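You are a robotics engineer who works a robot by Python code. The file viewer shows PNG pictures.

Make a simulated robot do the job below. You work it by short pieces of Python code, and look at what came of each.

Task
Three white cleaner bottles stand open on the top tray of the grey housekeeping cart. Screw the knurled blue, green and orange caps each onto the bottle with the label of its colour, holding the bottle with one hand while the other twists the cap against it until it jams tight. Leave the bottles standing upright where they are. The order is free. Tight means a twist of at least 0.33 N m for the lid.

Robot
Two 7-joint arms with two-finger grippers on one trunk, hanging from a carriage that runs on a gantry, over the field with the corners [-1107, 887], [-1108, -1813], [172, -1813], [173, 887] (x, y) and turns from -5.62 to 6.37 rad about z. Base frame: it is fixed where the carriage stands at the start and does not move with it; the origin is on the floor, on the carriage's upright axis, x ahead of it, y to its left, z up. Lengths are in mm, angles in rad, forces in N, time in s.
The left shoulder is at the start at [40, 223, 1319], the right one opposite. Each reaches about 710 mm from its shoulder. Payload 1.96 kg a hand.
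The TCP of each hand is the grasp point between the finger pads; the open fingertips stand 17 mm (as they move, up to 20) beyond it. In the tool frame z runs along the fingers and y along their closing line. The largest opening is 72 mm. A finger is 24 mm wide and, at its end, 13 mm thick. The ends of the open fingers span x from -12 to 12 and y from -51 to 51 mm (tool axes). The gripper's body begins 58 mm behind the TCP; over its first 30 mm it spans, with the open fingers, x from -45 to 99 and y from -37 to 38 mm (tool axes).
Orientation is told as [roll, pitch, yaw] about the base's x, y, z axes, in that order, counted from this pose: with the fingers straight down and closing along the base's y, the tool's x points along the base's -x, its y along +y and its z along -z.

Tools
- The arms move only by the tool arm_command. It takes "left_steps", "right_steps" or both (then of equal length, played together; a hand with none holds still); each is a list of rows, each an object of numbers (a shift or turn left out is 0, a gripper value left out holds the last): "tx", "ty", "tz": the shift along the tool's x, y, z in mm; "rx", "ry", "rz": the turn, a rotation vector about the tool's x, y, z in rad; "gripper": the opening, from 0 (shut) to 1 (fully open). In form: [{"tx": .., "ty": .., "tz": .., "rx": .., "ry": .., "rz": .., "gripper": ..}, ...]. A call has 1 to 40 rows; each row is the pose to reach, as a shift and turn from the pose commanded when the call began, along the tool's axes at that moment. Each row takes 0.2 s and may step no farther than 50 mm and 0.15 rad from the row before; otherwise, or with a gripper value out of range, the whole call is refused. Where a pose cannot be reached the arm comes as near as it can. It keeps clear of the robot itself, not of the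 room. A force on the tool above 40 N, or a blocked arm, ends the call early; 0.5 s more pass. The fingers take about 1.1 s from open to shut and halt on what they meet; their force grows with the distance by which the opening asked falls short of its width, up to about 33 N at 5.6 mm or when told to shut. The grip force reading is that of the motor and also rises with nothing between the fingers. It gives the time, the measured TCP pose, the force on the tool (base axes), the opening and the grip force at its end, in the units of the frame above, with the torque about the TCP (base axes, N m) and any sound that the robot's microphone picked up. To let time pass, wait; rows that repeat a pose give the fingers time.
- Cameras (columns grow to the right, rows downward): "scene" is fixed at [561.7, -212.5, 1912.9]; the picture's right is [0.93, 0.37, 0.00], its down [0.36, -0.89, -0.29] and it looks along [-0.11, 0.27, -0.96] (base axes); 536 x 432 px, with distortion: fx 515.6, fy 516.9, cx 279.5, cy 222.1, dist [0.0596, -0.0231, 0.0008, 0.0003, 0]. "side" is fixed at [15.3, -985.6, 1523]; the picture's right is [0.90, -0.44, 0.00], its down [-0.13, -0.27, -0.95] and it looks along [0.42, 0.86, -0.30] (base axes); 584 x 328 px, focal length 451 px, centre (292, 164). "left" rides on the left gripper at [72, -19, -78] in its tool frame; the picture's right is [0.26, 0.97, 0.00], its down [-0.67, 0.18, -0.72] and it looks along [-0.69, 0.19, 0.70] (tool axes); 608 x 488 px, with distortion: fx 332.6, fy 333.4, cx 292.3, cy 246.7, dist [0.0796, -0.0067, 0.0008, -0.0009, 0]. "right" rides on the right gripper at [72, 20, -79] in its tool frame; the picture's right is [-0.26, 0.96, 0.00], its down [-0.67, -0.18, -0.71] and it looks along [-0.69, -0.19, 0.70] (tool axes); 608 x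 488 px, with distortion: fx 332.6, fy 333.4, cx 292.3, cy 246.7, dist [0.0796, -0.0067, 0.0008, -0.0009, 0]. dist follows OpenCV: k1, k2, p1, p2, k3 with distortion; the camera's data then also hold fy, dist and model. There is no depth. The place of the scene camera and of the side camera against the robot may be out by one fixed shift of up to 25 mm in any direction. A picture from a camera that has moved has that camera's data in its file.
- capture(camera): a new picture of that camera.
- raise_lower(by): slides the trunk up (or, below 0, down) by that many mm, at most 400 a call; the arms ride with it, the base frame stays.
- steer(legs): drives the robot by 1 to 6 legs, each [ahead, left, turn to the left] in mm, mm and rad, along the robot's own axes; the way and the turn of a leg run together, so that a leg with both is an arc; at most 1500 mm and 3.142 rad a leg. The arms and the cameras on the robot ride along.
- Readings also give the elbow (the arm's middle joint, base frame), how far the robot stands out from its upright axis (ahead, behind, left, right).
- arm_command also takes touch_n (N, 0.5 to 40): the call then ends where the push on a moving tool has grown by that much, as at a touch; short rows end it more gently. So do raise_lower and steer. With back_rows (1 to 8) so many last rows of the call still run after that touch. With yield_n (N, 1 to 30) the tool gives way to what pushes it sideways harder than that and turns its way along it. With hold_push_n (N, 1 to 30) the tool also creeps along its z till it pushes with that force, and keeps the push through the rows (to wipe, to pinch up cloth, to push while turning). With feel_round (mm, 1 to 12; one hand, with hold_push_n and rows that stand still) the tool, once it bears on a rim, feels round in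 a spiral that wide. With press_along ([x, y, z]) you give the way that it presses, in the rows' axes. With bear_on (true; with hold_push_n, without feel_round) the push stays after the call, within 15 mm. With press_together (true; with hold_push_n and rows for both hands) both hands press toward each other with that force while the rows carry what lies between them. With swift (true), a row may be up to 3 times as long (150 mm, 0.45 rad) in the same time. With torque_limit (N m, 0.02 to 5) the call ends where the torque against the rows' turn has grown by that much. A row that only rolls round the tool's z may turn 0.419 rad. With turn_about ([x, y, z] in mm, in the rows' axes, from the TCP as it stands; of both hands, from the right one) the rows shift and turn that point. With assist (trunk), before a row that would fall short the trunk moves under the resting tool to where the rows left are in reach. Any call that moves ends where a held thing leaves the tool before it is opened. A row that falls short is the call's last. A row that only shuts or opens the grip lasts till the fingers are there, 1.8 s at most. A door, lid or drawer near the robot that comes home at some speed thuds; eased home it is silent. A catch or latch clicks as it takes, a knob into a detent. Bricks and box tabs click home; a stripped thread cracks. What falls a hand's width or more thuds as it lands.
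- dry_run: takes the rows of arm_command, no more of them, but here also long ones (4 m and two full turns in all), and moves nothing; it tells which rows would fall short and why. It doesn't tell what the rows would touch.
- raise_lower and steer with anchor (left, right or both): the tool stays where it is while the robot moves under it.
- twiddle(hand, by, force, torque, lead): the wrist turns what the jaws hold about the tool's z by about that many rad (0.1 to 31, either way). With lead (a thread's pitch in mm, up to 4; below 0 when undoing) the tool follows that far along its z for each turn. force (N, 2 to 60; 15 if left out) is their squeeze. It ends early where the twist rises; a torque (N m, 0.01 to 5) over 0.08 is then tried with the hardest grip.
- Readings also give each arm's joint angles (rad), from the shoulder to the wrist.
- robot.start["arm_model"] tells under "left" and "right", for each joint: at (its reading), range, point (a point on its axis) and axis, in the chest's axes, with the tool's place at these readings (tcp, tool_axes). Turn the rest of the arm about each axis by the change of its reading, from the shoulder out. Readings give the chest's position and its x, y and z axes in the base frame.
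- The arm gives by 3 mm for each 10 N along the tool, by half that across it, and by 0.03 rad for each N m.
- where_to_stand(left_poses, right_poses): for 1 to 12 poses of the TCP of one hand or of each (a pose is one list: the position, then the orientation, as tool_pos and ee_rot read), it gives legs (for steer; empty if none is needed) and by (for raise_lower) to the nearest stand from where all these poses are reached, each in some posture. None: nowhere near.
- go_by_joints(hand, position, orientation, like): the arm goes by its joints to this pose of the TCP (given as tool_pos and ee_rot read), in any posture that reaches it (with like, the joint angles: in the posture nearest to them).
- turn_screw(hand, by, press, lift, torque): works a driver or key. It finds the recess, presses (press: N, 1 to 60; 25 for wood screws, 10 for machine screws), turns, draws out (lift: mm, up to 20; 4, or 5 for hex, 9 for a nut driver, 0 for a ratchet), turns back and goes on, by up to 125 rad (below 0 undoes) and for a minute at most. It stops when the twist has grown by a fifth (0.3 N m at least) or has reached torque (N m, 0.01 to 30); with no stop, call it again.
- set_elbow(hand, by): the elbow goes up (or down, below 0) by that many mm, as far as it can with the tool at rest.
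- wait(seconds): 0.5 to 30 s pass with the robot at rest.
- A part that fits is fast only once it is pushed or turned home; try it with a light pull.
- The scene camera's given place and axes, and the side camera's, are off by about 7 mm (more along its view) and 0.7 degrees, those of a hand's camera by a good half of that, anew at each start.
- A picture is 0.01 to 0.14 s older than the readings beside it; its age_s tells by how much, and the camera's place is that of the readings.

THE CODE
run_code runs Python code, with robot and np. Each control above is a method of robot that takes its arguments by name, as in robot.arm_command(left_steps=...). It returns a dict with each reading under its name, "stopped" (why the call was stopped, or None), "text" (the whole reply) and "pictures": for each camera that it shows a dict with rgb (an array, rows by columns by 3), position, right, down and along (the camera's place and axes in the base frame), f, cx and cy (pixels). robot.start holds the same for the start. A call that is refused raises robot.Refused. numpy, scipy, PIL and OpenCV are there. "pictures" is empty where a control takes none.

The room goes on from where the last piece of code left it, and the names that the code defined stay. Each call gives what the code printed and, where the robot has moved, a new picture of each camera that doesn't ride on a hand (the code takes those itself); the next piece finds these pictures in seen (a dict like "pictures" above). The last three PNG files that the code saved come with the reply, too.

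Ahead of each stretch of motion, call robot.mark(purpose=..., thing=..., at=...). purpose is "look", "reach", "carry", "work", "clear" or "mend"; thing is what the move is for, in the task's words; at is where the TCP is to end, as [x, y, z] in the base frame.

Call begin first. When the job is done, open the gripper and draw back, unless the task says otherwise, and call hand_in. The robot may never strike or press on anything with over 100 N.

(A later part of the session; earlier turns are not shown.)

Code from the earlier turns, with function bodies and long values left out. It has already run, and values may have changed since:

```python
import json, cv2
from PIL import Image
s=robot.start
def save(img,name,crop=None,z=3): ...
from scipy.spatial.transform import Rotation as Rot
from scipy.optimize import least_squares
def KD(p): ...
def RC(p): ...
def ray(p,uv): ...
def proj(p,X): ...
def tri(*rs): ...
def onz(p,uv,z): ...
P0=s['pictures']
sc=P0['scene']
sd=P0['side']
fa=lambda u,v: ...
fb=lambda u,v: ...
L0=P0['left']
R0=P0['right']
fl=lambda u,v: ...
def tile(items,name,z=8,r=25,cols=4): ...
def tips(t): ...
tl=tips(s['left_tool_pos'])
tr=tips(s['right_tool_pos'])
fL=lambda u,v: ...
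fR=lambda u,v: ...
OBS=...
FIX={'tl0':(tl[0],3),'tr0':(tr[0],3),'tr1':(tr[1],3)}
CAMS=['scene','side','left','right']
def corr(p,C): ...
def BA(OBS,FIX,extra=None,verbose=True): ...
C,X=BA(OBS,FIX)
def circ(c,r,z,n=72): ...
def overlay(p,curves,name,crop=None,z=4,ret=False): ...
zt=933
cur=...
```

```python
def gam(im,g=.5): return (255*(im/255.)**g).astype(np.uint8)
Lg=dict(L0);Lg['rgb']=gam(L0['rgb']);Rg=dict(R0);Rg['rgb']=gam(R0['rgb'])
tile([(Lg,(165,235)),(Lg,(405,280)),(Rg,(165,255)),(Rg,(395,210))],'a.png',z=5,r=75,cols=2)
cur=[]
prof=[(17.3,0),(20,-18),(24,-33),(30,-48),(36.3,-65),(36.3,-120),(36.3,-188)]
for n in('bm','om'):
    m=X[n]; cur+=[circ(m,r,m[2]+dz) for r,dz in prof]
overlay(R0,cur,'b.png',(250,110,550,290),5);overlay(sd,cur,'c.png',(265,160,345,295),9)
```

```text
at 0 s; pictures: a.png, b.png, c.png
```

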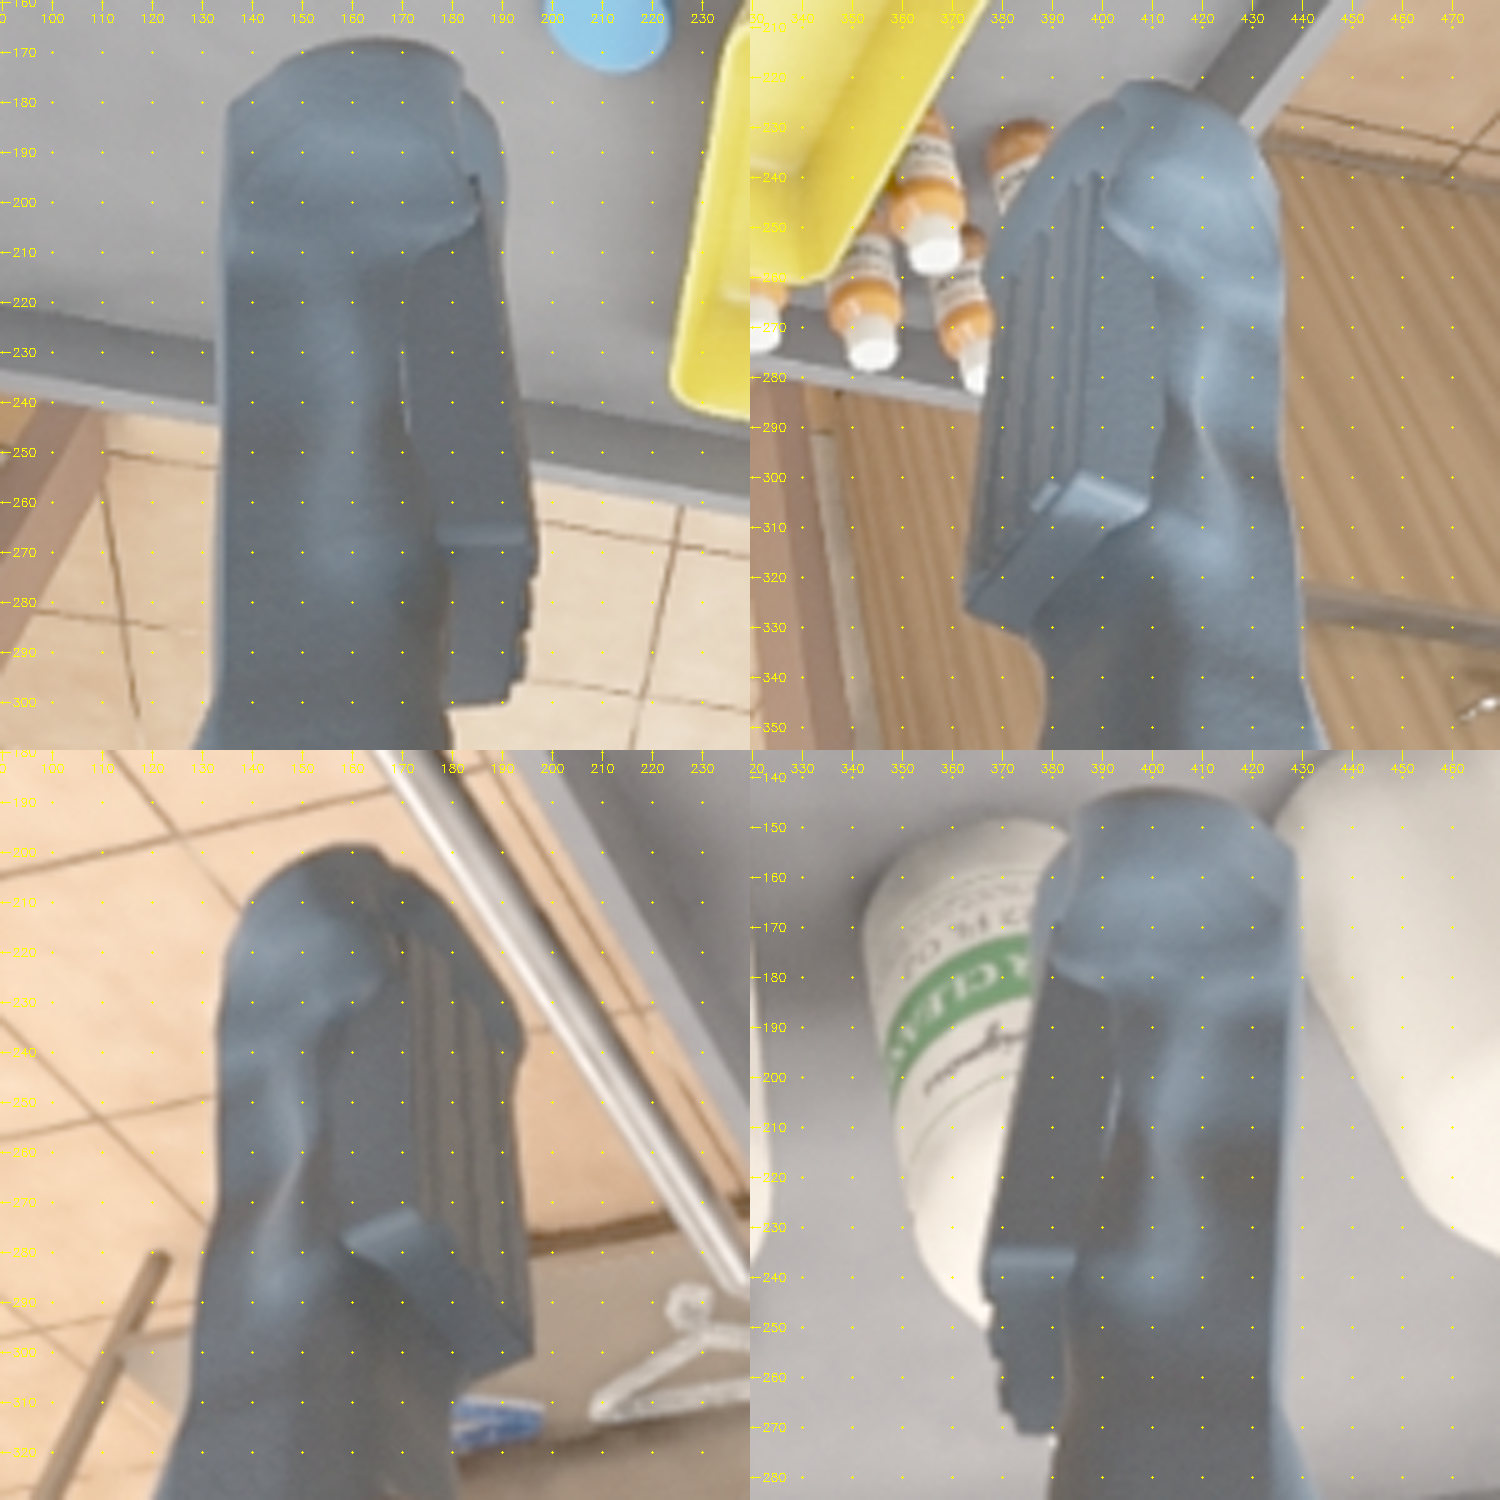

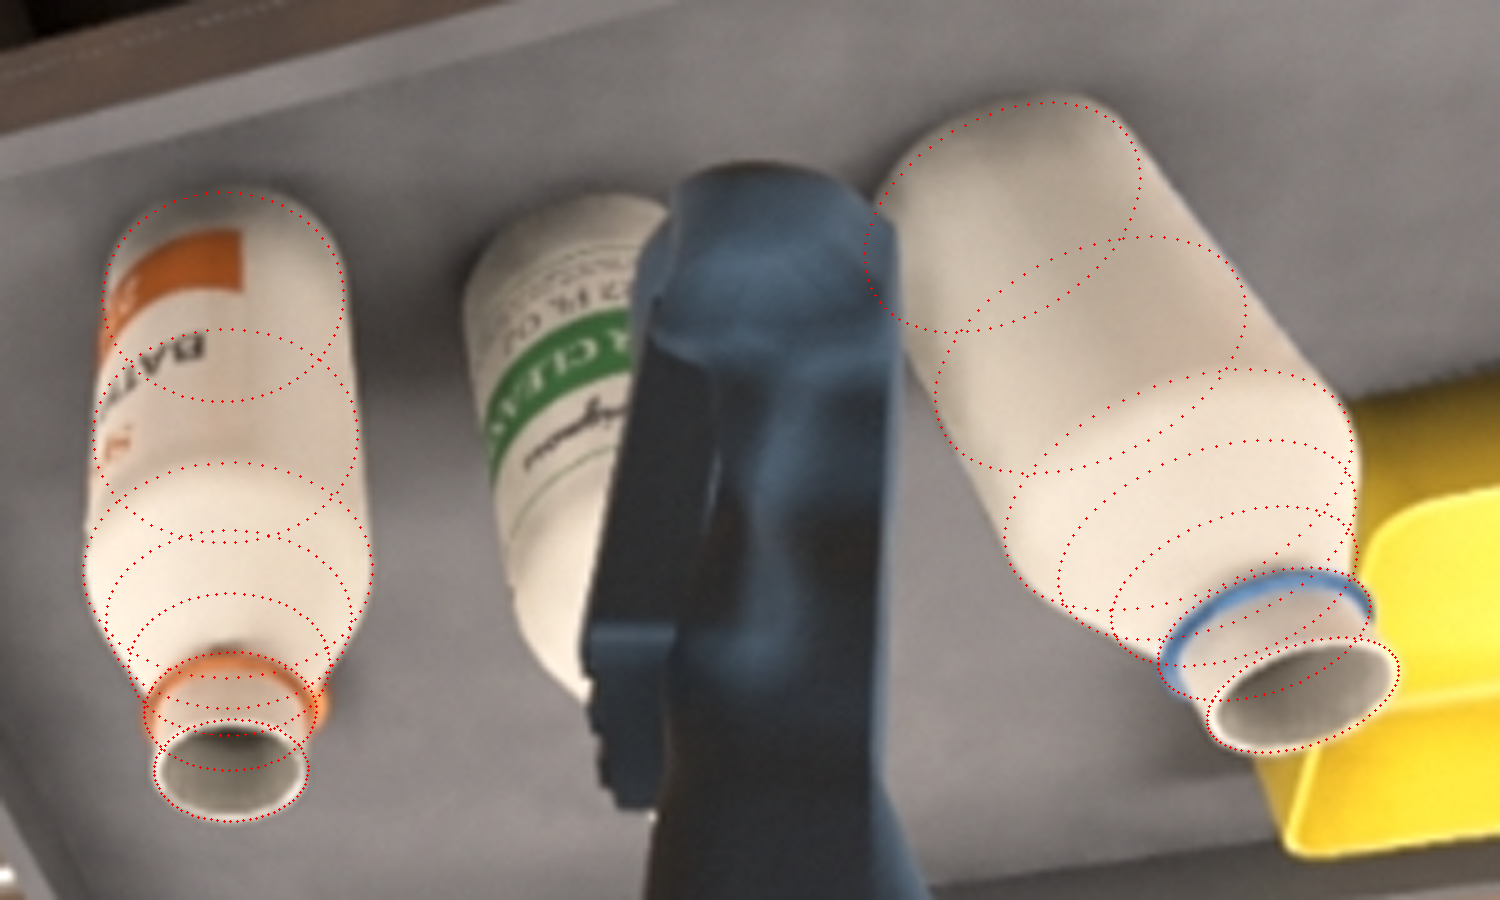

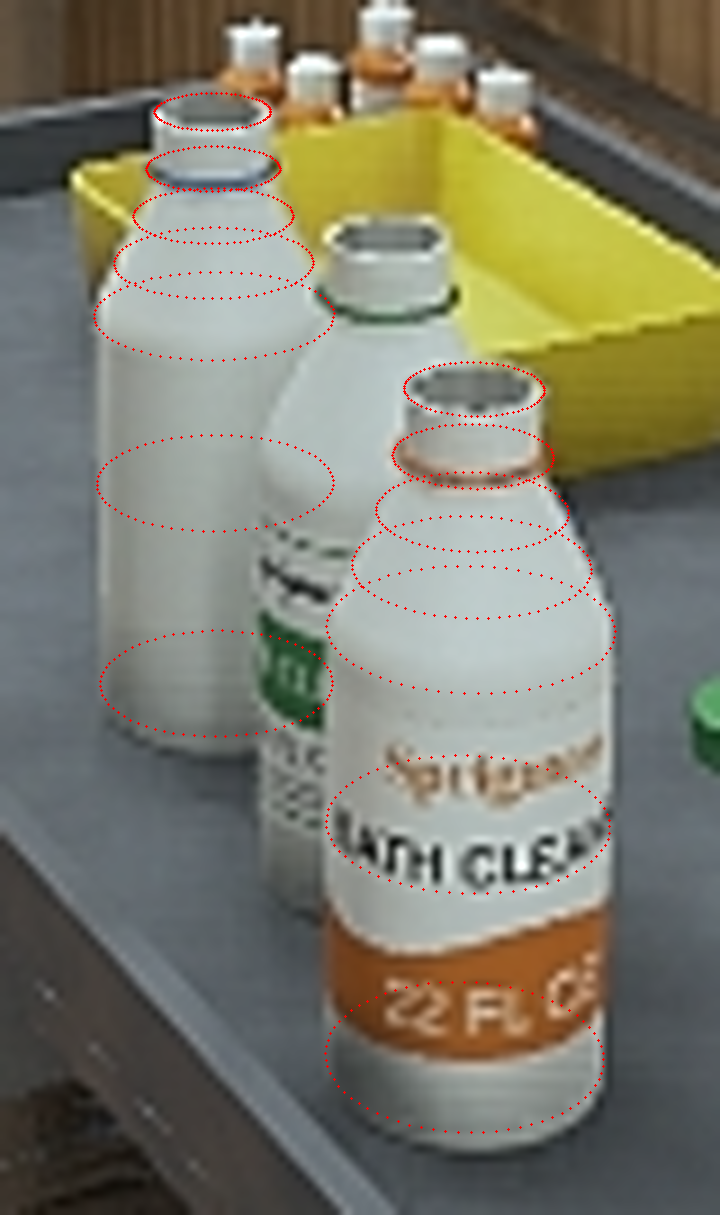

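```python
R00=np.diag([-1.,1,-1])
def Rm(rpy): return Rot.from_euler('xyz',rpy).as_matrix()@R00
def rpy(R): return Rot.from_matrix(R@R00.T).as_euler('xyz')
def pose(r,h): return np.array(r[h+'_tool_pos'],float),Rm(r[h+'_ee_rot'])
def tray(p,uv,r,h):
    o,d=ray(p,np.array(uv)+.5); t,R=pose(r,h); return R.T@(o-t),R.T@d
FP=[((194.5,264.5),(172.5,271.5)),((396,299),(377.5,234)),((191,299.5),(196.5,300)),((372.5,326),(383.5,270.5)),((182,174),(166,200)),((404,222),(385.5,148)),((185,204),(166.5,225)),((400.5,247),(380,177)),
    (fl(370,757),fl(306,722)),(fl(826,806),fl(742,665))]
for a,b in FP:
    print(tri(tray(L0,a,s,'left'),tray(R0,b,s,'right')), tri(tray(corr(L0,C),a,s,'left'),tray(corr(R0,C),b,s,'right')))
AM=s['arm_model']
def fk(h,q):
    m=AM[h]; R=np.eye(3); t=np.zeros(3); pts=[]
    for i in range(7):
        p=np.array(m['point'][i]); a=np.array(m['axis'][i]); a=a/np.linalg.norm(a)
        pts.append(R@p+t)
        Ri=Rot.from_rotvec(a*(q[i]-m['at'][i])).as_matrix()
        t=t+R@(p-Ri@p); R=R@Ri
    return R@np.array(m['tcp'])+t,R@np.array(m['tool_axes']).T,np.array(pts)
def ik(h,p,R,q0,w=.5):
    m=AM[h]; lo,hi=np.array(m['range']).T
    def f(q):
        t,Rq,_=fk(h,q); return np.r_[t-p,300*Rot.from_matrix(Rq@R.T).as_rotvec(),w*(q-q0)]
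    o=least_squares(f,np.clip(q0,lo+1e-3,hi-1e-3),bounds=(lo,hi)); return o.x,np.linalg.norm(o.fun[:6])
B={k:X[k[0]+'m'].copy() for k in('blue','green','orange')};K={k:X[k[0]+'c'].copy() for k in('blue','green','orange')}
def Rhold(yaw,pitch=0): return Rm([0,-np.pi/2+pitch,yaw])
print(Rhold(0))
for tw,ho,yaws in(('left','right',(.35,.1,.1)),('right','left',(-.2,-.25,-.4))):
    tp=[list(K[k]+[0,0,6])+[0,0,0] for k in K]+[list(B[k]+[0,0,40])+[0,0,0] for k in B]
    hp=[list(B[k]+[0,0,-40])+[0,-1.4,y] for k,y in zip(B,yaws)]
    print(tw,robot.where_to_stand(**{tw+'_poses':[[float(a) for a in p] for p in tp],ho+'_poses':[[float(a) for a in p] for p in hp]})['text'])
```

```text
(array([ 18.814, -24.041, -30.348]), [3.315741645171257, 3.3157416451712503]) (array([ 14.155, -26.41 , -25.213]), [0.05387422630287891, 0.05387422630288696])
(array([ 16.386,  23.056, -28.382]), [3.2995964892380227, 3.2995964892380116]) (array([ 10.33 ,  28.296, -22.072]), [0.062134499191913196, 0.06213449919191823])
(array([  7.411, -23.852, -30.852]), [3.5090228283769656, 3.5090228283769673]) (array([  0.372, -26.325, -25.342]), [0.10204958994544207, 0.1020495899454551])
(array([  2.378,  23.491, -27.358]), [3.3546612037005583, 3.35466120370058]) (array([ -5.795,  28.812, -21.111]), [0.12823692795405636, 0.12823692795404376])
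(array([ 19.823, -32.76 ,  -2.365]), [3.4428705966910136, 3.4428705966910216]) (array([ 15.97 , -36.153,   6.243]), [0.1498207456742894, 0.14982074567430131])
(array([20.845, 29.58 , -3.65 ]), [3.329352521170468, 3.3293525211704624]) (array([14.812, 36.371,  8.153]), [0.161175411742953, 0.1611754117429428])
(array([ 19.573, -29.69 , -13.5  ]), [3.267589113495987, 3.267589113495991]) (array([ 15.576, -32.697,  -6.378]), [0.07842632405110414, 0.07842632405110414])
(array([ 19.804,  26.472, -13.441]), [3.311934448523662, 3.3119344485236817]) (array([13.847, 32.521, -3.862]), [0.07165451188579829, 0.07165451188580589])
(array([ 21.293, -20.526, -53.681]), [3.5633688366645866, 3.5633688366645937]) (array([ 15.985, -22.509, -51.736]), [0.35854188071869353, 0.35854188071869725])
(array([ 19.675,  17.853, -53.038]), [3.350011117028753, 3.350011117028744]) (array([ 15.091,  22.039, -51.512]), [0.01446257742805297, 0.014462577428045558])
[[-0.  0.  1.]
 [ 0.  1.  0.]
 [-1.  0. -0.]]
left legs: None
by: None
right legs: [[169.4, -75.0, 0.0], [0.0, 0.0, 0.524]]
by: -100.0
at 0 s; pictures: scene, side
```

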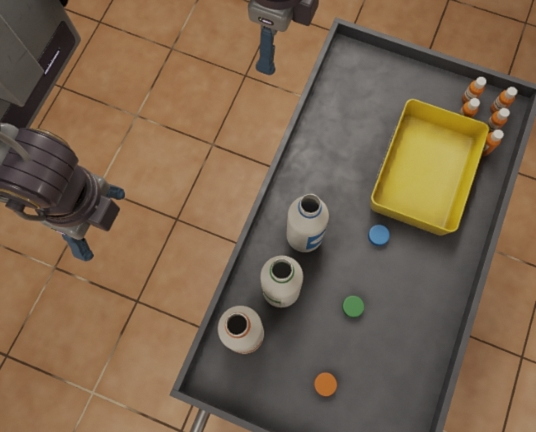

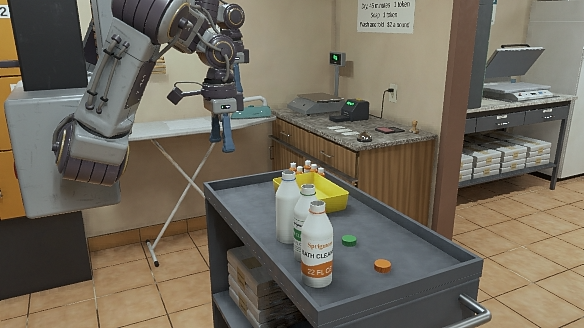

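```python
def extra(C,X):
    r=[]; Lc,Rc=corr(L0,C),corr(R0,C); P=[]
    for a,b in FP:
        ra,rb=tray(Lc,a,s,'left'),tray(Rc,b,s,'right')
        p,e=tri(ra,rb); P.append(p); n=np.cross(ra[1],rb[1]); r.append((ra[0]-rb[0])@n/np.linalg.norm(n)/.4)
    for i in range(0,len(P),2):
        d=P[i]*[1,-1,1]-P[i+1]; r+=list(d/[1.5,.7,1.5])
    r.append((P[0][0]+P[1][0]+P[2][0]+P[3][0])/4/1.0)
    r.append(((P[4][0]+P[5][0]+P[6][0]+P[7][0])/4-11.5)/1.2)
    return r
OBS+=[('y1',L0,fl(474,328),1),('y1',sc,(371.5,203),1),('y2',L0,fl(452,479),1),('y2',sc,(453,231),1),('y2',sd,fb(595,266),1)]
C,X=BA(OBS,FIX,extra)
for a,b in FP: print(tri(tray(corr(L0,C),a,s,'left'),tray(corr(R0,C),b,s,'right'))[0])
print('bin bottom',onz(corr(sc,C),(374,210),934),onz(corr(sc,C),(443,236),934))
for uv in((65,545),(300,505),(15,255)):
    o,d=ray(corr(sd,C),np.array(uv)/2.5); print('chest',o+d*(-150-o[1])/d[1])
def rows(p0,R0_,poses,grips=None):
    out=[]
    for i,(p,R) in enumerate(poses):
        t=R0_.T@(p-p0); rv=Rot.from_matrix(R0_.T@R).as_rotvec()
        d=dict(zip(('tx','ty','tz','rx','ry','rz'),map(float,np.r_[t,rv])))
        if grips is not None and grips[i] is not None: d['gripper']=float(grips[i])
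        out.append(d)
    return out
B={k:X[k[0]+'m'].copy() for k in('blue','green','orange')};K={k:X[k[0]+'c'].copy() for k in('blue','green','orange')}
def tochest(st,p,R):
    Rz=Rot.from_euler('z',st[2]).as_matrix(); return Rz.T@(np.array(p)-[st[0],st[1],1319+st[3]]),Rz.T@R
for st in([160,60,.25,-30],[160,30,.35,0],[165,100,0.1,-60]):
    print(st)
    q=np.array(s['left_joint angles'])
    for k,y in zip(B,(-.3,-.25,-.45)):
        for back in(70,0):
            R=Rhold(y,.15);p=B[k]+[0,0,-38]-back*R[:,2]
            q,e=ik('left',*tochest(st,p,R),q); print(' L',k,back,q.round(2),round(e,1),fk('left',q)[2][3].round())
    q=np.array(s['right_joint angles'])
    for k in B:
        for p in(K[k]+[0,0,6],B[k]+[0,0,10]):
            q,e=ik('right',*tochest(st,p,Rm([0,0,2.2])),q); print(' R',k,q.round(2),round(e,1),fk('right',q)[2][3].round())
```

```text
cost 40.85255475390158 79
scene [ -1.024   0.283 -13.465] [10.033 -8.872 -2.894]
side [0.159 3.509 7.423] [ 2.268 -3.123 -4.909]
left [-0.813 -3.938 -2.984] [-3.12  -4.027 -4.108]
right [ 4.089  3.128 -3.433] [ 2.279 -3.372 -2.09 ]
shift [ 2.941 -6.863  0.435] []
bc [657.5  95.  949.1] [2.8 1.6 2.9]
bm [ 520.1   43.5 1130.4] [1.8 0.9 1.9]
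c1 [ 405.8 -323.1  966.3] [1.9 1.9 2.7]
c1i [ 417.3 -311.3  966.2] [1.9 1.8 2.7]
c2 [409.5 516.6 966.2] [2.3 3.3 2.7]
c2i [421.6 505.2 966.2] [2.3 3.2 2.7]
c3 [ 865.7 -323.3  966.2] [4.1 2.5 2.7]
c3i [ 853.1 -310.5  966.2] [4.  2.5 2.7]
gc [656.3 -55.1 949.1] [2.7 1.4 2.9]
gm [ 516.6  -73.6 1130.4] [1.9 1.3 1.9]
oc [ 655.6 -205.   949.1] [2.7 1.7 2.9]
om [ 484.2 -177.8 1130.4] [1.8 1.1 1.9]
tl0 [ 413.9  121.  1340. ] [1.8 1.9 2.6]
tr0 [ 284.6 -177.8 1276.8] [1.5 1.4 1.7]
tr1 [ 284.   -89.9 1276. ] [1.7 2.9 1.8]
y1 [621.5 136.1 988.2] [3.  1.9 4.4]
y2 [780.3 139.  992.5] [3.6 2.2 3.7]
[]
[  9.689 -27.711 -22.243]
[  7.287  28.887 -20.513]
[ -4.585 -27.591 -22.498]
[ -9.204  29.395 -19.524]
[ 11.719 -37.828  10.51 ]
[11.937 37.089 10.242]
[ 11.23  -34.263  -2.58 ]
[10.909 33.184 -1.955]
[ 11.501 -23.665 -49.974]
[ 12.117  22.531 -50.572]
bin bottom [632.326 144.359 934.   ] [776.222 143.813 934.   ]
chest [ -74.19  -150.    1197.768]
chest [  78.283 -150.    1198.868]
chest [ -70.068 -150.    1397.247]
[160, 60, 0.25, -30]
 L blue 70 [ 1.75 -0.19  0.83  2.27  0.08  1.79 -0.72] 0.0 [291. 153.  27.]
 L blue 0 [ 1.77 -0.22  0.82  2.01  0.07  1.53 -0.7 ] 0.0 [289. 147.  31.]
 L green 70 [ 1.27 -0.4   1.24  1.81  0.65  1.81 -0.75] 1.2 [256.  97. -78.]
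 L green 0 [ 1.43 -0.4   1.05  1.63 -0.09  1.51 -1.21] 10.6 [266.  99. -45.]
 L orange 70 [ 1.39 -0.4   1.19  1.84 -0.04  1.47 -1.36] 59.9 [264.  97. -51.]
 L orange 0 [ 0.38 -0.4   1.46  1.38 -0.89  0.57 -2.99] 41.8 [ 123.   95. -214.]
 R blue [ 1.75 -0.25  0.16  0.98  0.16 -0.76 -1.79] 0.0 [ 292. -154.   17.]
 R blue [ 2.67 -0.04  0.45  2.03  0.21 -0.66 -1.65] 0.0 [ 179. -199.  221.]
 R green [ 1.92  0.08  0.07  1.41  0.11 -0.51 -2.05] 0.0 [ 294. -241.   63.]
 R green [ 2.83  0.11  0.11  2.28  0.17 -0.56 -1.97] 0.0 [ 145. -249.  239.]
 R orange [ 1.97  0.38 -0.13  1.45  0.02 -0.49 -2.36] 0.0 [ 273. -322.   67.]
 R orange [ 2.97  0.08 -0.38  2.45  0.01 -0.5  -2.34] 0.0 [ 110. -253.  251.]
[160, 30, 0.35, 0]
 L blue 70 [ 1.82 -0.35  0.69  2.21  0.2   1.73 -0.4 ] 0.0 [277. 118.  38.]
 L blue 0 [ 1.85 -0.4   0.66  1.94  0.13  1.48 -0.4 ] 2.5 [270. 105.  43.]
 L green 70 [ 1.28 -0.4   1.16  1.84  0.85  1.76 -0.48] 9.8 [257.  97. -76.]
 L green 0 [ 0.95 -0.4   0.93  1.38 -1.25  1.11 -2.45] 0.0 [ 218.  100. -149.]
 L orange 70 [ 0.43 -0.4   1.1   1.47 -1.23  0.7  -3.  ] 3.8 [ 125.   98. -214.]
 L orange 0 [ 0.28 -0.4   1.46  1.32 -0.81  0.46 -3.  ] 21.4 [ 100.   95. -221.]
 R blue [ 1.66 -0.21  0.14  0.93  0.16 -0.72 -1.74] 0.0 [ 295. -165.   -6.]
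 R blue [ 2.59 -0.04  0.44  2.06  0.23 -0.55 -1.57] 0.0 [ 198. -200.  208.]
 R green [ 1.85  0.12  0.07  1.42  0.11 -0.43 -1.99] 0.0 [ 297. -252.   45.]
 R green [ 2.76  0.13  0.11  2.34  0.18 -0.42 -1.87] 0.0 [ 163. -254.  229.]
 R orange [ 1.91  0.43 -0.14  1.5   0.   -0.38 -2.31] 0.0 [ 271. -335.   53.]
 R orange [ 2.5  -0.4  -0.89  2.51 -0.78 -0.34 -2.23] 5.5 [ 203. -141.  188.]
[165, 100, 0.1, -60]
 L blue 70 [ 2.2  -0.4   1.11  2.22  1.47  0.99  0.87] 85.9 [234.  98. 125.]
 L blue 0 [ 1.85 -0.4   1.04  1.87  1.47  1.24  0.6 ] 39.5 [265.  99.  50.]
 L green 70 [ 1.23 -0.4   1.34  1.77  0.5   1.9  -0.97] 1.4 [254.  96. -83.]
 L green 0 [ 1.38 -0.4   1.21  1.57  0.08  1.63 -1.19] 2.2 [264.  97. -53.]
 L orange 70 [ 1.37 -0.4   1.3   1.79  0.08  1.57 -1.33] 59.1 [263.  96. -54.]
 L orange 0 [ 1.22 -0.4   1.23  1.5  -0.48  1.25 -1.89] 63.3 [252.  97. -88.]
 R blue [ 1.81 -0.32  0.17  0.97  0.13 -0.83 -1.84] 0.0 [ 285. -135.   33.]
 R blue [ 2.75 -0.08  0.45  1.98  0.14 -0.77 -1.75] 0.0 [ 161. -190.  230.]
 R green [ 1.96 -0.01  0.08  1.34  0.08 -0.62 -2.11] 0.0 [ 291. -218.   74.]
 R green [ 2.87  0.06  0.11  2.17  0.11 -0.7  -2.08] 0.0 [ 136. -234.  244.]
 R orange [ 1.97  0.28 -0.11  1.31  0.   -0.64 -2.4 ] 0.0 [ 281. -298.   72.]
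 R orange [ 2.97  0.04 -0.34  2.3  -0.03 -0.67 -2.42] 0.0 [ 111. -241.  252.]
at 0 s; pictures: none, as the robot has not moved
```

```python
def ikm(h,p,R,q0):
    m=AM[h]; lo,hi=np.array(m['range']).T
    def f(q):
        t,Rq,_=fk(h,q); mg=np.minimum(q-lo,hi-q)
        return np.r_[t-p,300*Rot.from_matrix(Rq@R.T).as_rotvec(),.2*(q-q0),3*np.maximum(0,.5-mg)]
    o=least_squares(f,np.clip(q0,lo+1e-3,hi-1e-3),bounds=(lo,hi),max_nfev=40); q=o.x
    return q,np.linalg.norm(o.fun[:6]),np.minimum(q-lo,hi-q)[:6].min()
def ev(k,st,y,pitch=.15,tw='right',ho='left'):
    print(k,st,y)
    q=np.array([1.75,-.1,.83,2.2,0,1.7,-.7]) if ho=='left' else np.array([1.75,-.1,.83,2.2,0,1.7,-.7])
    for back in(70,0):
        R=Rhold(y,pitch);p=B[k]+[0,0,-38]-back*R[:,2]
        q,e,m=ikm(ho,*tochest(st,p,R),q); P=fk(ho,q)[2]; print('  hold',back,q.round(2),round(e,1),round(m,2),P[3].round(),P[5].round())
    q=np.array(s[tw+'_joint angles'])
    for p in(K[k]+[0,0,6],B[k]+[0,0,10]):
        q,e,m=ikm(tw,*tochest(st,p,Rm([0,0,2.0])),q); print('  tw',q.round(2),round(e,1),round(m,2),fk(tw,q)[2][3].round())
ev('blue',[160,90,.2,-30],-.6)
ev('green',[160,0,.05,-30],-.45)
ev('orange',[160,-130,0.05,-30],-.65)
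ev('blue',[165,130,0,-60],-.6)
ev('green',[165,0,0,-60],-.45)
ev('orange',[165,-110,0,-60],-.65)
```

```text
blue [160, 90, 0.2, -30] -0.6
  hold 70 [ 1.85 -0.27  0.88  2.27  1.05  1.65  0.26] 0.0 0.13 [281. 132.  51.] [ 176.   55. -160.]
  hold 0 [ 1.74 -0.4   0.93  2.    1.47  1.59  0.6 ] 32.7 0.0 [271. 100.  22.] [ 196.   14. -170.]
  tw [ 1.61 -0.12  0.68  0.8   0.86 -0.61 -2.24] 0.0 0.28 [ 297. -175.  -11.]
  tw [ 2.36  0.34  0.94  2.01  0.97 -0.54 -1.77] 0.0 0.5 [ 229. -288.  169.]
green [160, 0, 0.05, -30] -0.45
  hold 70 [ 1.47  0.    1.1   2.26  0.65  1.84 -0.57] 0.0 0.17 [298. 198. -39.] [ 142.   24. -160.]
  hold 0 [ 1.67 -0.14  0.98  2.    0.6   1.57 -0.38] 0.0 0.26 [295. 163.   9.] [ 202.   -9. -171.]
  tw [ 1.62 -0.19  0.55  0.76  0.74 -0.71 -2.27] 0.0 0.21 [ 294. -159.  -12.]
  tw [ 2.35  0.24  0.95  1.92  0.94 -0.57 -1.89] 0.0 0.53 [ 236. -263.  170.]
orange [160, -130, 0.05, -30] -0.65
  hold 70 [ 1.59  0.03  0.97  2.46  0.98  1.86 -0.16] 0.0 0.06 [302. 209. -11.] [ 138.   91. -160.]
  hold 0 [ 1.81 -0.25  0.87  2.18  1.03  1.62  0.22] 0.0 0.15 [285. 138.  40.] [ 191.   46. -171.]
  tw [ 1.62 -0.11  0.64  0.81  0.83 -0.63 -2.37] 0.0 0.29 [ 298. -177.   -9.]
  tw [ 2.33  0.21  1.07  2.    0.97 -0.54 -1.75] 0.0 0.5 [ 238. -252.  169.]
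blue [165, 130, 0, -60] -0.6
  hold 70 [ 1.66  0.08  1.1   2.39  0.67  1.7  -0.5 ] 0.0 0.13 [302. 218.  11.] [ 157.   49. -130.]
  hold 0 [ 1.92 -0.15  0.9   2.12  0.44  1.45 -0.34] 0.0 0.25 [285. 162.  71.] [ 214.   10. -141.]
  tw [ 1.69 -0.32  0.43  0.75  0.61 -0.85 -2.11] 0.0 0.08 [ 285. -129.    4.]
  tw [ 2.47  0.19  0.89  1.89  0.86 -0.7  -1.92] 0.0 0.5 [ 216. -252.  192.]
green [165, 0, 0, -60] -0.45
  hold 70 [ 1.55  0.06  1.1   2.38  0.36  1.88 -0.83] 0.0 0.13 [301. 215. -19.] [ 135.   31. -130.]
  hold 0 [ 1.58  0.03  1.16  2.12  0.64  1.63 -0.56] 0.0 0.38 [301. 204.  -8.] [ 198.    1. -141.]
  tw [ 1.7  -0.24  0.55  0.79  0.75 -0.76 -2.26] 0.0 0.16 [ 290. -146.    8.]
  tw [ 2.41  0.19  0.98  1.87  0.95 -0.68 -1.92] 0.0 0.52 [ 225. -249.  184.]
orange [165, -110, 0, -60] -0.65
  hold 70 [ 1.04  0.24  1.57  2.51  1.44  1.85 -0.46] 1.6 0.0 [ 265.  257. -131.] [ 128.   76. -131.]
  hold 0 [ 1.72 -0.06  1.08  2.25  0.99  1.6  -0.09] 0.0 0.27 [298. 183.  26.] [ 183.   36. -141.]
  tw [ 1.71 -0.09  0.68  0.89  0.87 -0.64 -2.41] 0.0 0.31 [ 298. -181.   14.]
  tw [ 2.42  0.23  1.07  2.    0.97 -0.64 -1.81] 0.0 0.5 [ 221. -258.  186.]
at 0 s; pictures: none, as the robot has not moved
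```

```python
def asnow(st,p,R):
    pc,Rc=tochest(st,p,R); Rz=Rot.from_euler('z',s['robot x, y, heading'][2]).as_matrix()
    return Rz@pc+np.array(s['chest position']),Rz@Rc
def dry(plan,tw='right',ho='left',pitch=.15,psi=1.9,back=80,show=True):
    T=[];H=[];lab=[]
    for k,st,y in plan:
        R=Rhold(y,pitch);p=B[k]+[0,0,-38]
        pre=asnow(st,p-back*R[:,2],R);hd=asnow(st,p,R)
        for n,tp,ps,h in(('over',K[k]+[0,0,230],psi,pre),('cap',K[k]+[0,0,6],psi,hd),('up',K[k]+[-30,0,230],psi,hd),('on',B[k]+[0,0,12],2.6,hd),('t1',B[k]+[0,0,12],1.2,hd),('t2',B[k]+[0,0,10],0,hd),('t3',B[k]+[0,0,10],-.7,hd),('t4',B[k]+[0,0,10],-1.4,hd),('t5',B[k]+[0,0,10],-2.5,hd)):
            T.append(asnow(st,tp,Rm([0,0,ps])));H.append(h);lab.append(k+n)
    r=robot.dry_run(**{tw+'_steps':rows(*pose(s,tw),T),ho+'_steps':rows(*pose(s,ho),H)})
    print(plan,r['text']); return r
r=dry([('blue',[165,130,0,-50],-.5)]);print(r.keys())
r=dry([('green',[165,10,0,-50],-.35)])
r=dry([('orange',[160,-110,0,-50],-.45)])
r=dry([('blue',[160,-20,0,-50],.5)],'left','right')
r=dry([('green',[160,-110,0,-50],.15)],'left','right')
r=dry([('orange',[160,-260,0,-50],.45)],'left','right')
```

```text
[('blue', [165, 130, 0, -50], -0.5)] left hand would fall short: row 1, 2, 3, 4, 5, 6, 7, 8, 9 (row 1: joint 4 at its end (1 is at the shoulder); short by 118.0 mm and 0.541 rad; another posture of the arm reaches the last pose; with assist the robot looks for a place from which the rows are in reach)
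dict_keys(['stopped', 'text', 'left hand would fall short', 'pictures'])
[('green', [165, 10, 0, -50], -0.35)] left hand would fall short: row 1, 2, 3, 4, 5, 6, 7, 8, 9 (row 1: the arm would meet the robot's body; short by 119.0 mm and 0.524 rad; another posture of the arm reaches the last pose; with assist the robot looks for a place from which the rows are in reach)
[('orange', [160, -110, 0, -50], -0.45)] left hand would fall short: row 1, 2, 3, 4, 5, 6, 7, 8, 9 (row 1: joint 4 at its end (1 is at the shoulder); short by 149.0 mm and 0.681 rad; another posture of the arm reaches the last pose; with assist the robot looks for a place from which the rows are in reach)
[('blue', [160, -20, 0, -50], 0.5)] right hand would fall short: row 1, 2, 3, 4, 5, 6, 7, 8, 9 (row 1: joint 4 at its end (1 is at the shoulder); short by 134.0 mm and 0.96 rad; another posture of the arm reaches the last pose; with assist the robot looks for a place from which the rows are in reach)
[('green', [160, -110, 0, -50], 0.15)] right hand would fall short: row 1, 2, 3, 4, 5, 6, 7, 8, 9 (row 1: joint 4 at its end (1 is at the shoulder); short by 124.0 mm and 0.838 rad; another posture of the arm reaches the last pose; with assist the robot looks for a place from which the rows are in reach)
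[('orange', [160, -260, 0, -50], 0.45)] right hand would fall short: row 1, 2, 3, 4, 5, 6, 7, 8, 9 (row 1: joint 4 at its end (1 is at the shoulder); short by 151.0 mm and 0.96 rad; another posture of the arm reaches the last pose; with assist the robot looks for a place from which the rows are in reach)
at 0 s; pictures: scene, side
```

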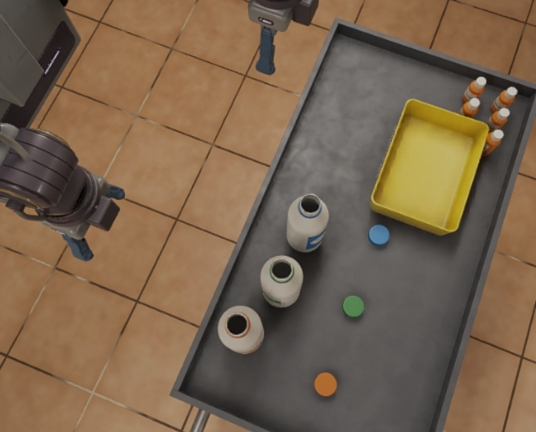

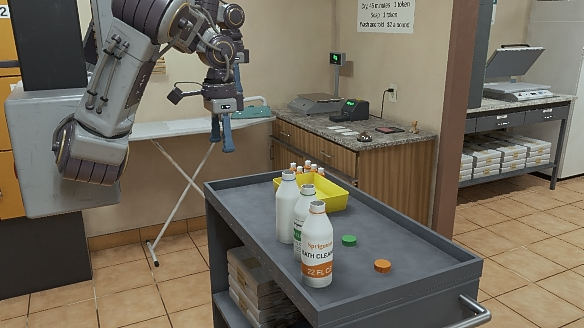

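```python
def manifold(h,p,R,n=14):
    m=AM[h]; lo,hi=np.array(m['range']).T; out=[]
    q=np.array([2.2,0,.8,2.2,0,1.5,-.5])
    for q1 in np.linspace(2.4,-.2,n):
        def f(x):
            t,Rq,_=fk(h,np.r_[q1,x]); return np.r_[t-p,300*Rot.from_matrix(Rq@R.T).as_rotvec()]
        best=None
        for x0 in(q[1:],[0,1.2,2.1,0,1.5,-1.5],[0,1.2,2.1,0,1.5,1.5]):
            o=least_squares(f,np.clip(x0,lo[1:]+1e-3,hi[1:]-1e-3),bounds=(lo[1:],hi[1:]),max_nfev=25)
            if best is None or o.cost<best.cost: best=o
            if o.cost<1: break
        if best.cost<1:
            q=np.r_[q1,best.x]; print('   ',q.round(2),np.minimum(q-lo,hi-q).min().round(2),fk(h,q)[2][3].round())
st=[165,130,0,-30]
R=Rhold(-.35,.15);p=B['blue']+[0,0,-38]
manifold('left',*tochest(st,p-70*R[:,2],R)); print(); manifold('left',*tochest(st,p,R))
def viapath(h,qt,n=6):
    q0=np.array(s[h+'_joint angles']); out=[]
    for a in np.linspace(0,1,n+1)[1:]:
        t,R,_=fk(h,q0+(qt-q0)*a); out.append((t+s['chest position'],R))
    return out
for k,st,y in(('blue',[165,130,0,-30],-.35),('green',[165,10,0,-30],-.3),('orange',[150,-110,0,-30],-.35)):
    R=Rhold(y,.15);p=B[k]+[0,0,-38]
    q,e,m=ikm('left',*tochest(st,p-70*R[:,2],R),np.array([1.75,-.1,.83,2.2,0,1.7,-.7]))
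    print(q,e,m,robot.dry_run(left_steps=rows(*pose(s,'left'),viapath('left',q)+[asnow(st,p,R)]))['text'])
```

```text
[ 1.8  -0.39  0.66  2.19 -0.63  1.98 -1.14] 0.01 [273. 107.  32.]
    [ 1.6  -0.17  0.89  2.2  -0.07  1.95 -0.96] 0.06 [294. 157. -10.]
    [ 1.4  -0.05  1.1   2.2   0.39  1.96 -0.81] 0.05 [293. 185. -57.]
    [ 1.2   0.01  1.29  2.18  0.78  1.99 -0.69] 0.01 [ 280.  199. -102.]
    [-0.   -0.01  1.67  2.14 -1.27  0.37  2.58] 0.2 [  43.  191. -260.]
    [-0.2  -0.05  1.83  2.16 -1.04  0.3   2.52] 0.35 [  -5.  182. -255.]

    [ 1.6  -0.12  0.92  1.98 -0.02  1.69 -0.95] 0.28 [297. 170.  -9.]
    [ 1.4  -0.06  1.22  1.94  0.81  1.72 -0.48] 0.29 [293. 180. -53.]
    [ 1.2  -0.09  1.42  1.85  1.38  1.81 -0.18] 0.09 [278. 173. -97.]
    [ 0.4  -0.03  1.6   1.86 -1.33  0.63  2.94] 0.06 [ 142.  188. -239.]
    [ 0.2  -0.06  1.79  1.89 -1.14  0.51  2.84] 0.16 [  97.  180. -252.]
    [-0.   -0.13  1.96  1.92 -0.94  0.42  2.73] 0.27 [  51.  163. -255.]
    [-0.2  -0.24  2.13  1.95 -0.71  0.33  2.6 ] 0.16 [   5.  137. -245.]
[ 1.368 -0.036  1.127  2.193  0.452  1.964 -0.792] 0.025521577436443864 0.04304613796552359 every row is in reach
[ 1.504 -0.149  0.964  2.18   0.031  2.007 -0.963] 0.7687433166337754 1.8474111129762605e-13 every row is in reach
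[ 1.586 -0.144  0.885  2.289  0.004  2.007 -0.893] 7.854627402788886 1.4210854715202004e-14 every row is in reach
at 0 s; pictures: scene, side
```

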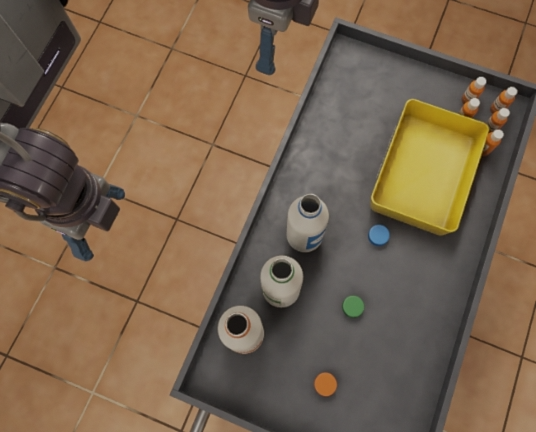

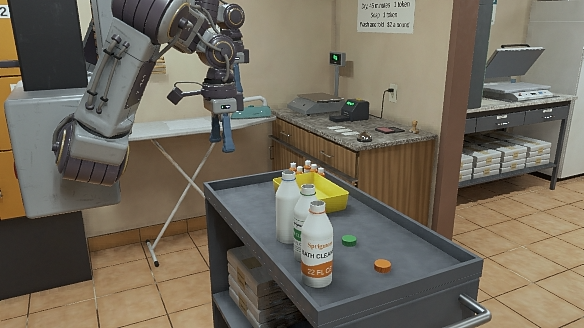

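```python
HZ=-41;HB=5
def holdpose(k,y,back=0,pitch=.12):
    R=Rhold(y,pitch);p=B[k]+[0,0,HZ]-(HB+back)*R[:,2]
    return p,R
def optst(k,y,head=None,dz=None):
    loL,hiL=np.array(AM['left']['range']).T
    def f(x):
        st=[x[0],x[1],x[2] if head is None else head,x[3] if dz is None else dz]; Q=x[4:].reshape(4,7); r=[]
        for h,(p,R),q in zip(('left','left','right','right'),(holdpose(k,y,65),holdpose(k,y),(K[k]+[0,0,6],Rm([0,0,1.5])),(B[k]+[0,0,40],Rm([0,0,1.5]))),Q):
            p,R=tochest(st,p,R);t,Rq,_=fk(h,q); mg=np.minimum(q-loL,hiL-q); mg[3]=min(mg[3],q[3]-.5)
            r+=list(t-p)+list(300*Rot.from_matrix(Rq@R.T).as_rotvec())+list(10*np.maximum(0,.6-mg)**2)+[.5*q[4]]
        return np.array(r+[x[2]*.5,x[3]*.002])
    x0=np.r_[160,B[k][1]+80,0,-30,1.5,0,1.1,2.2,.4,1.9,-.8,1.6,0,1.1,2,.4,1.6,-.6,1.7,-.2,.5,.8,.7,-.7,-1.6,2.4,.2,.9,1.9,.9,-.7,-1.4]
    lo=np.r_[0,-500,-1,-200,np.tile(loL,4)];hi=np.r_[166,500,1,100,np.tile(hiL,4)]
    o=least_squares(f,x0,bounds=(lo,hi),x_scale=np.r_[100,100,1,100,np.ones(28)],max_nfev=40)
    print(k,y,o.x[:4].round(2),round(o.cost,2));print(o.x[4:].reshape(4,7).round(2))
optst('blue',-.5);optst('green',-.4);optst('orange',-.45)
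save(sd['rgb'],'a.png',(150,0,290,160),7)
```

```text
blue -0.5 [ 119.47  151.98    0.17 -113.82] 1.49
[[ 1.75 -0.03  1.24  2.15  0.4   1.44 -0.8 ]
 [ 1.6  -0.05  1.15  1.87 -0.31  1.22 -1.5 ]
 [ 1.88 -0.06  0.4   0.94  0.58 -0.88 -1.62]
 [ 2.66  0.34  0.75  1.75  1.08 -0.93 -1.69]]
green -0.4 [ 103.45    0.66    0.22 -112.33] 1.13
[[ 1.7   0.    1.27  2.15  0.44  1.48 -0.82]
 [ 1.66 -0.05  1.13  1.87 -0.17  1.26 -1.32]
 [ 1.88 -0.02  0.31  0.93  0.47 -0.91 -1.54]
 [ 2.64  0.28  0.75  1.69  1.05 -0.95 -1.63]]
orange -0.45 [  84.64  -90.39    0.19 -111.57] 1.32
[[ 1.68 -0.    1.31  2.18  0.57  1.49 -0.73]
 [ 1.68 -0.05  1.11  1.91 -0.22  1.27 -1.34]
 [ 1.87  0.01  0.08  0.9   0.14 -0.97 -1.42]
 [ 2.65  0.32  0.78  1.75  1.07 -0.93 -1.62]]
at 0 s; pictures: a.png
```

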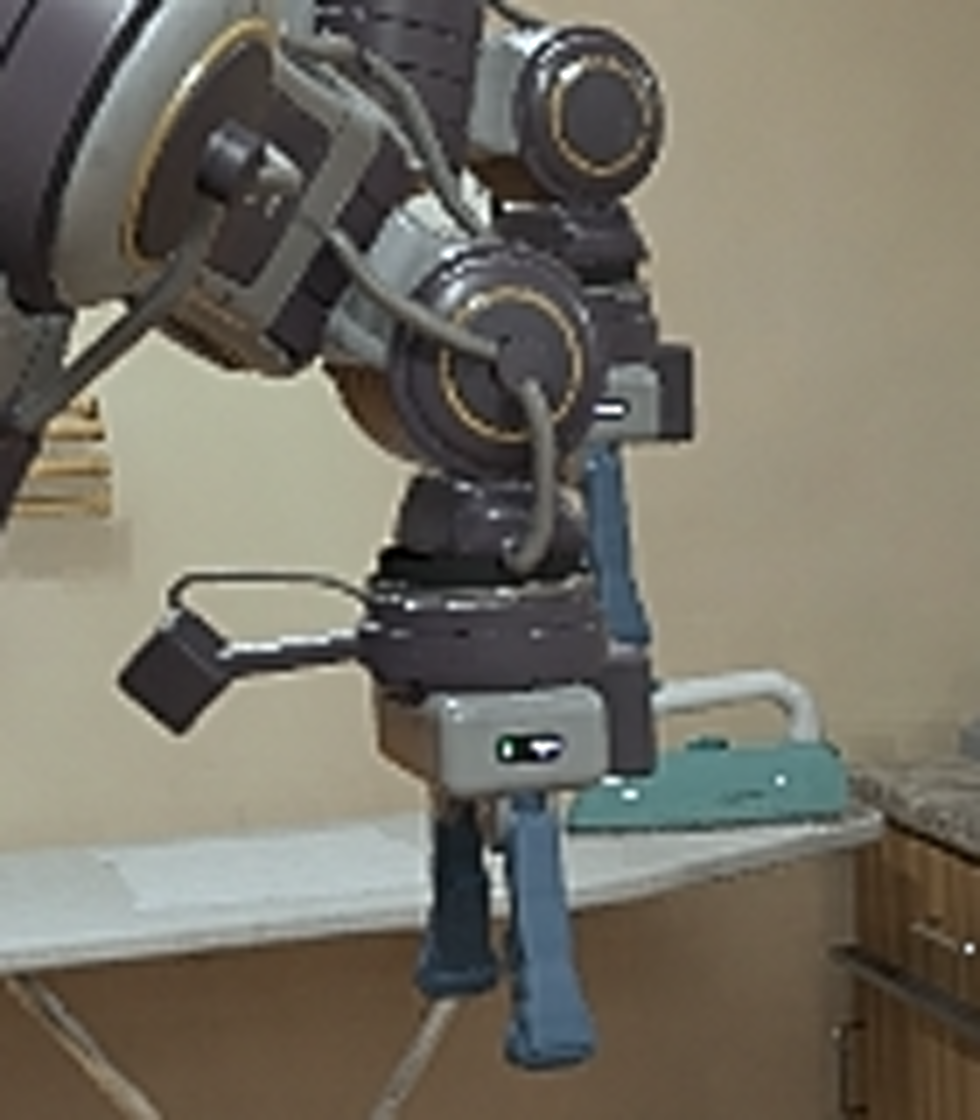

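```python
def segd(a,b,p):
    t=np.clip((p-a)@(b-a)/((b-a)@(b-a)),0,1); return np.linalg.norm(a+t*(b-a)-p)
def armclear(h,q,st):
    P=fk(h,q)[2]; Rz=Rot.from_euler('z',st[2]).as_matrix(); P=P@Rz.T+[st[0],st[1],1319+st[3]]
    return {k:[round(segd(P[i],P[j],B[k])) for i,j in((1,3),(3,4),(4,5))] for k in B},P[3].round()
ST={'blue':[130,148,.2,-95],'green':[118,15,.2,-95],'orange':[100,-95,.2,-95]};YW={'blue':-.45,'green':-.35,'orange':-.4}
for k in B:
    st=ST[k];y=YW[k]
    q,e=ik('right',*tochest(st,K[k]+[0,0,6],Rm([0,0,1.8])),np.array([2.2,0,.2,1.2,.3,-.9,-1.5]));print(k,q.round(2),e,armclear('right',q,st))
    q,e=ik('right',*tochest(st,K[k]+[0,0,6],Rm([0,0,1.8])),np.array([2.2,.4,1,1.2,1.,-.9,-1.5]));print(k,q.round(2),e,armclear('right',q,st))
    q,e,m=ikm('left',*tochest(st,*holdpose(k,y,65)),np.array([1.75,-.1,.83,2.2,0,1.7,-.7]));print(q.round(2),m)
    H=viapath('left',q); T=[pose(s,'right')]*len(H); pre=asnow(st,*holdpose(k,y,65));hd=asnow(st,*holdpose(k,y))
    for tp,ps,h in((K[k]+[0,0,230],1.9,pre),(K[k]+[0,0,6],1.9,pre),(K[k]+[0,0,6],1.9,hd),(K[k]+[-30,0,230],2.5,hd),(B[k]+[0,0,40],2.9,hd),(B[k]+[0,0,8],2.9,hd),(B[k]+[0,0,8],1.2,hd),(B[k]+[0,0,8],0,hd),(B[k]+[0,0,8],-1.2,hd),(B[k]+[0,0,8],-2.5,hd)):
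        T.append(asnow(st,tp,Rm([0,0,ps])));H.append(h)
    print(robot.dry_run(left_steps=rows(*pose(s,'left'),H),right_steps=rows(*pose(s,'right'),T))['text'])
```

```text
blue [ 1.94 -0.08  0.19  1.12  0.21 -0.81 -1.61] 0.00046616136698993246 ({'blue': [177, 93, 107], 'green': [194, 161, 189], 'orange': [242, 248, 295]}, array([ 455.,   13., 1293.]))
blue [ 1.85  0.03  0.55  1.    0.75 -0.73 -2.02] 0.001862862146799211 ({'blue': [159, 94, 121], 'green': [166, 153, 209], 'orange': [220, 225, 315]}, array([ 464.,   -4., 1272.]))
[ 1.67 -0.1   1.24  2.13  0.48  1.53 -0.75] 0.2986019816366321
every row is in reach
green [ 1.92 -0.05  0.16  1.08  0.2  -0.84 -1.65] 0.0006363789060934028 ({'blue': [244, 143, 144], 'green': [181, 88, 100], 'orange': [169, 137, 173]}, array([ 446., -128., 1288.]))
green [ 1.83  0.05  0.51  0.96  0.73 -0.77 -2.05] 0.0021444064102291494 ({'blue': [241, 133, 134], 'green': [167, 88, 109], 'orange': [146, 130, 190]}, array([ 454., -143., 1269.]))
[ 1.56 -0.07  1.29  2.11  0.44  1.63 -0.89] 0.32778595509483577
every row is in reach
orange [ 1.9   0.02  0.1   1.02  0.16 -0.87 -1.71] 0.0009167819507934371 ({'blue': [347, 270, 270], 'green': [252, 166, 167], 'orange': [178, 111, 130]}, array([ 435., -257., 1281.]))
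orange [ 1.82  0.1   0.44  0.91  0.68 -0.82 -2.12] 0.0025212588623943315 ({'blue': [349, 253, 253], 'green': [249, 154, 154], 'orange': [168, 107, 132]}, array([ 440., -269., 1264.]))
[ 1.55 -0.04  1.31  2.19  0.6   1.63 -0.77] 0.32751444842007915
every row is in reach
at 0 s; pictures: scene, side
```

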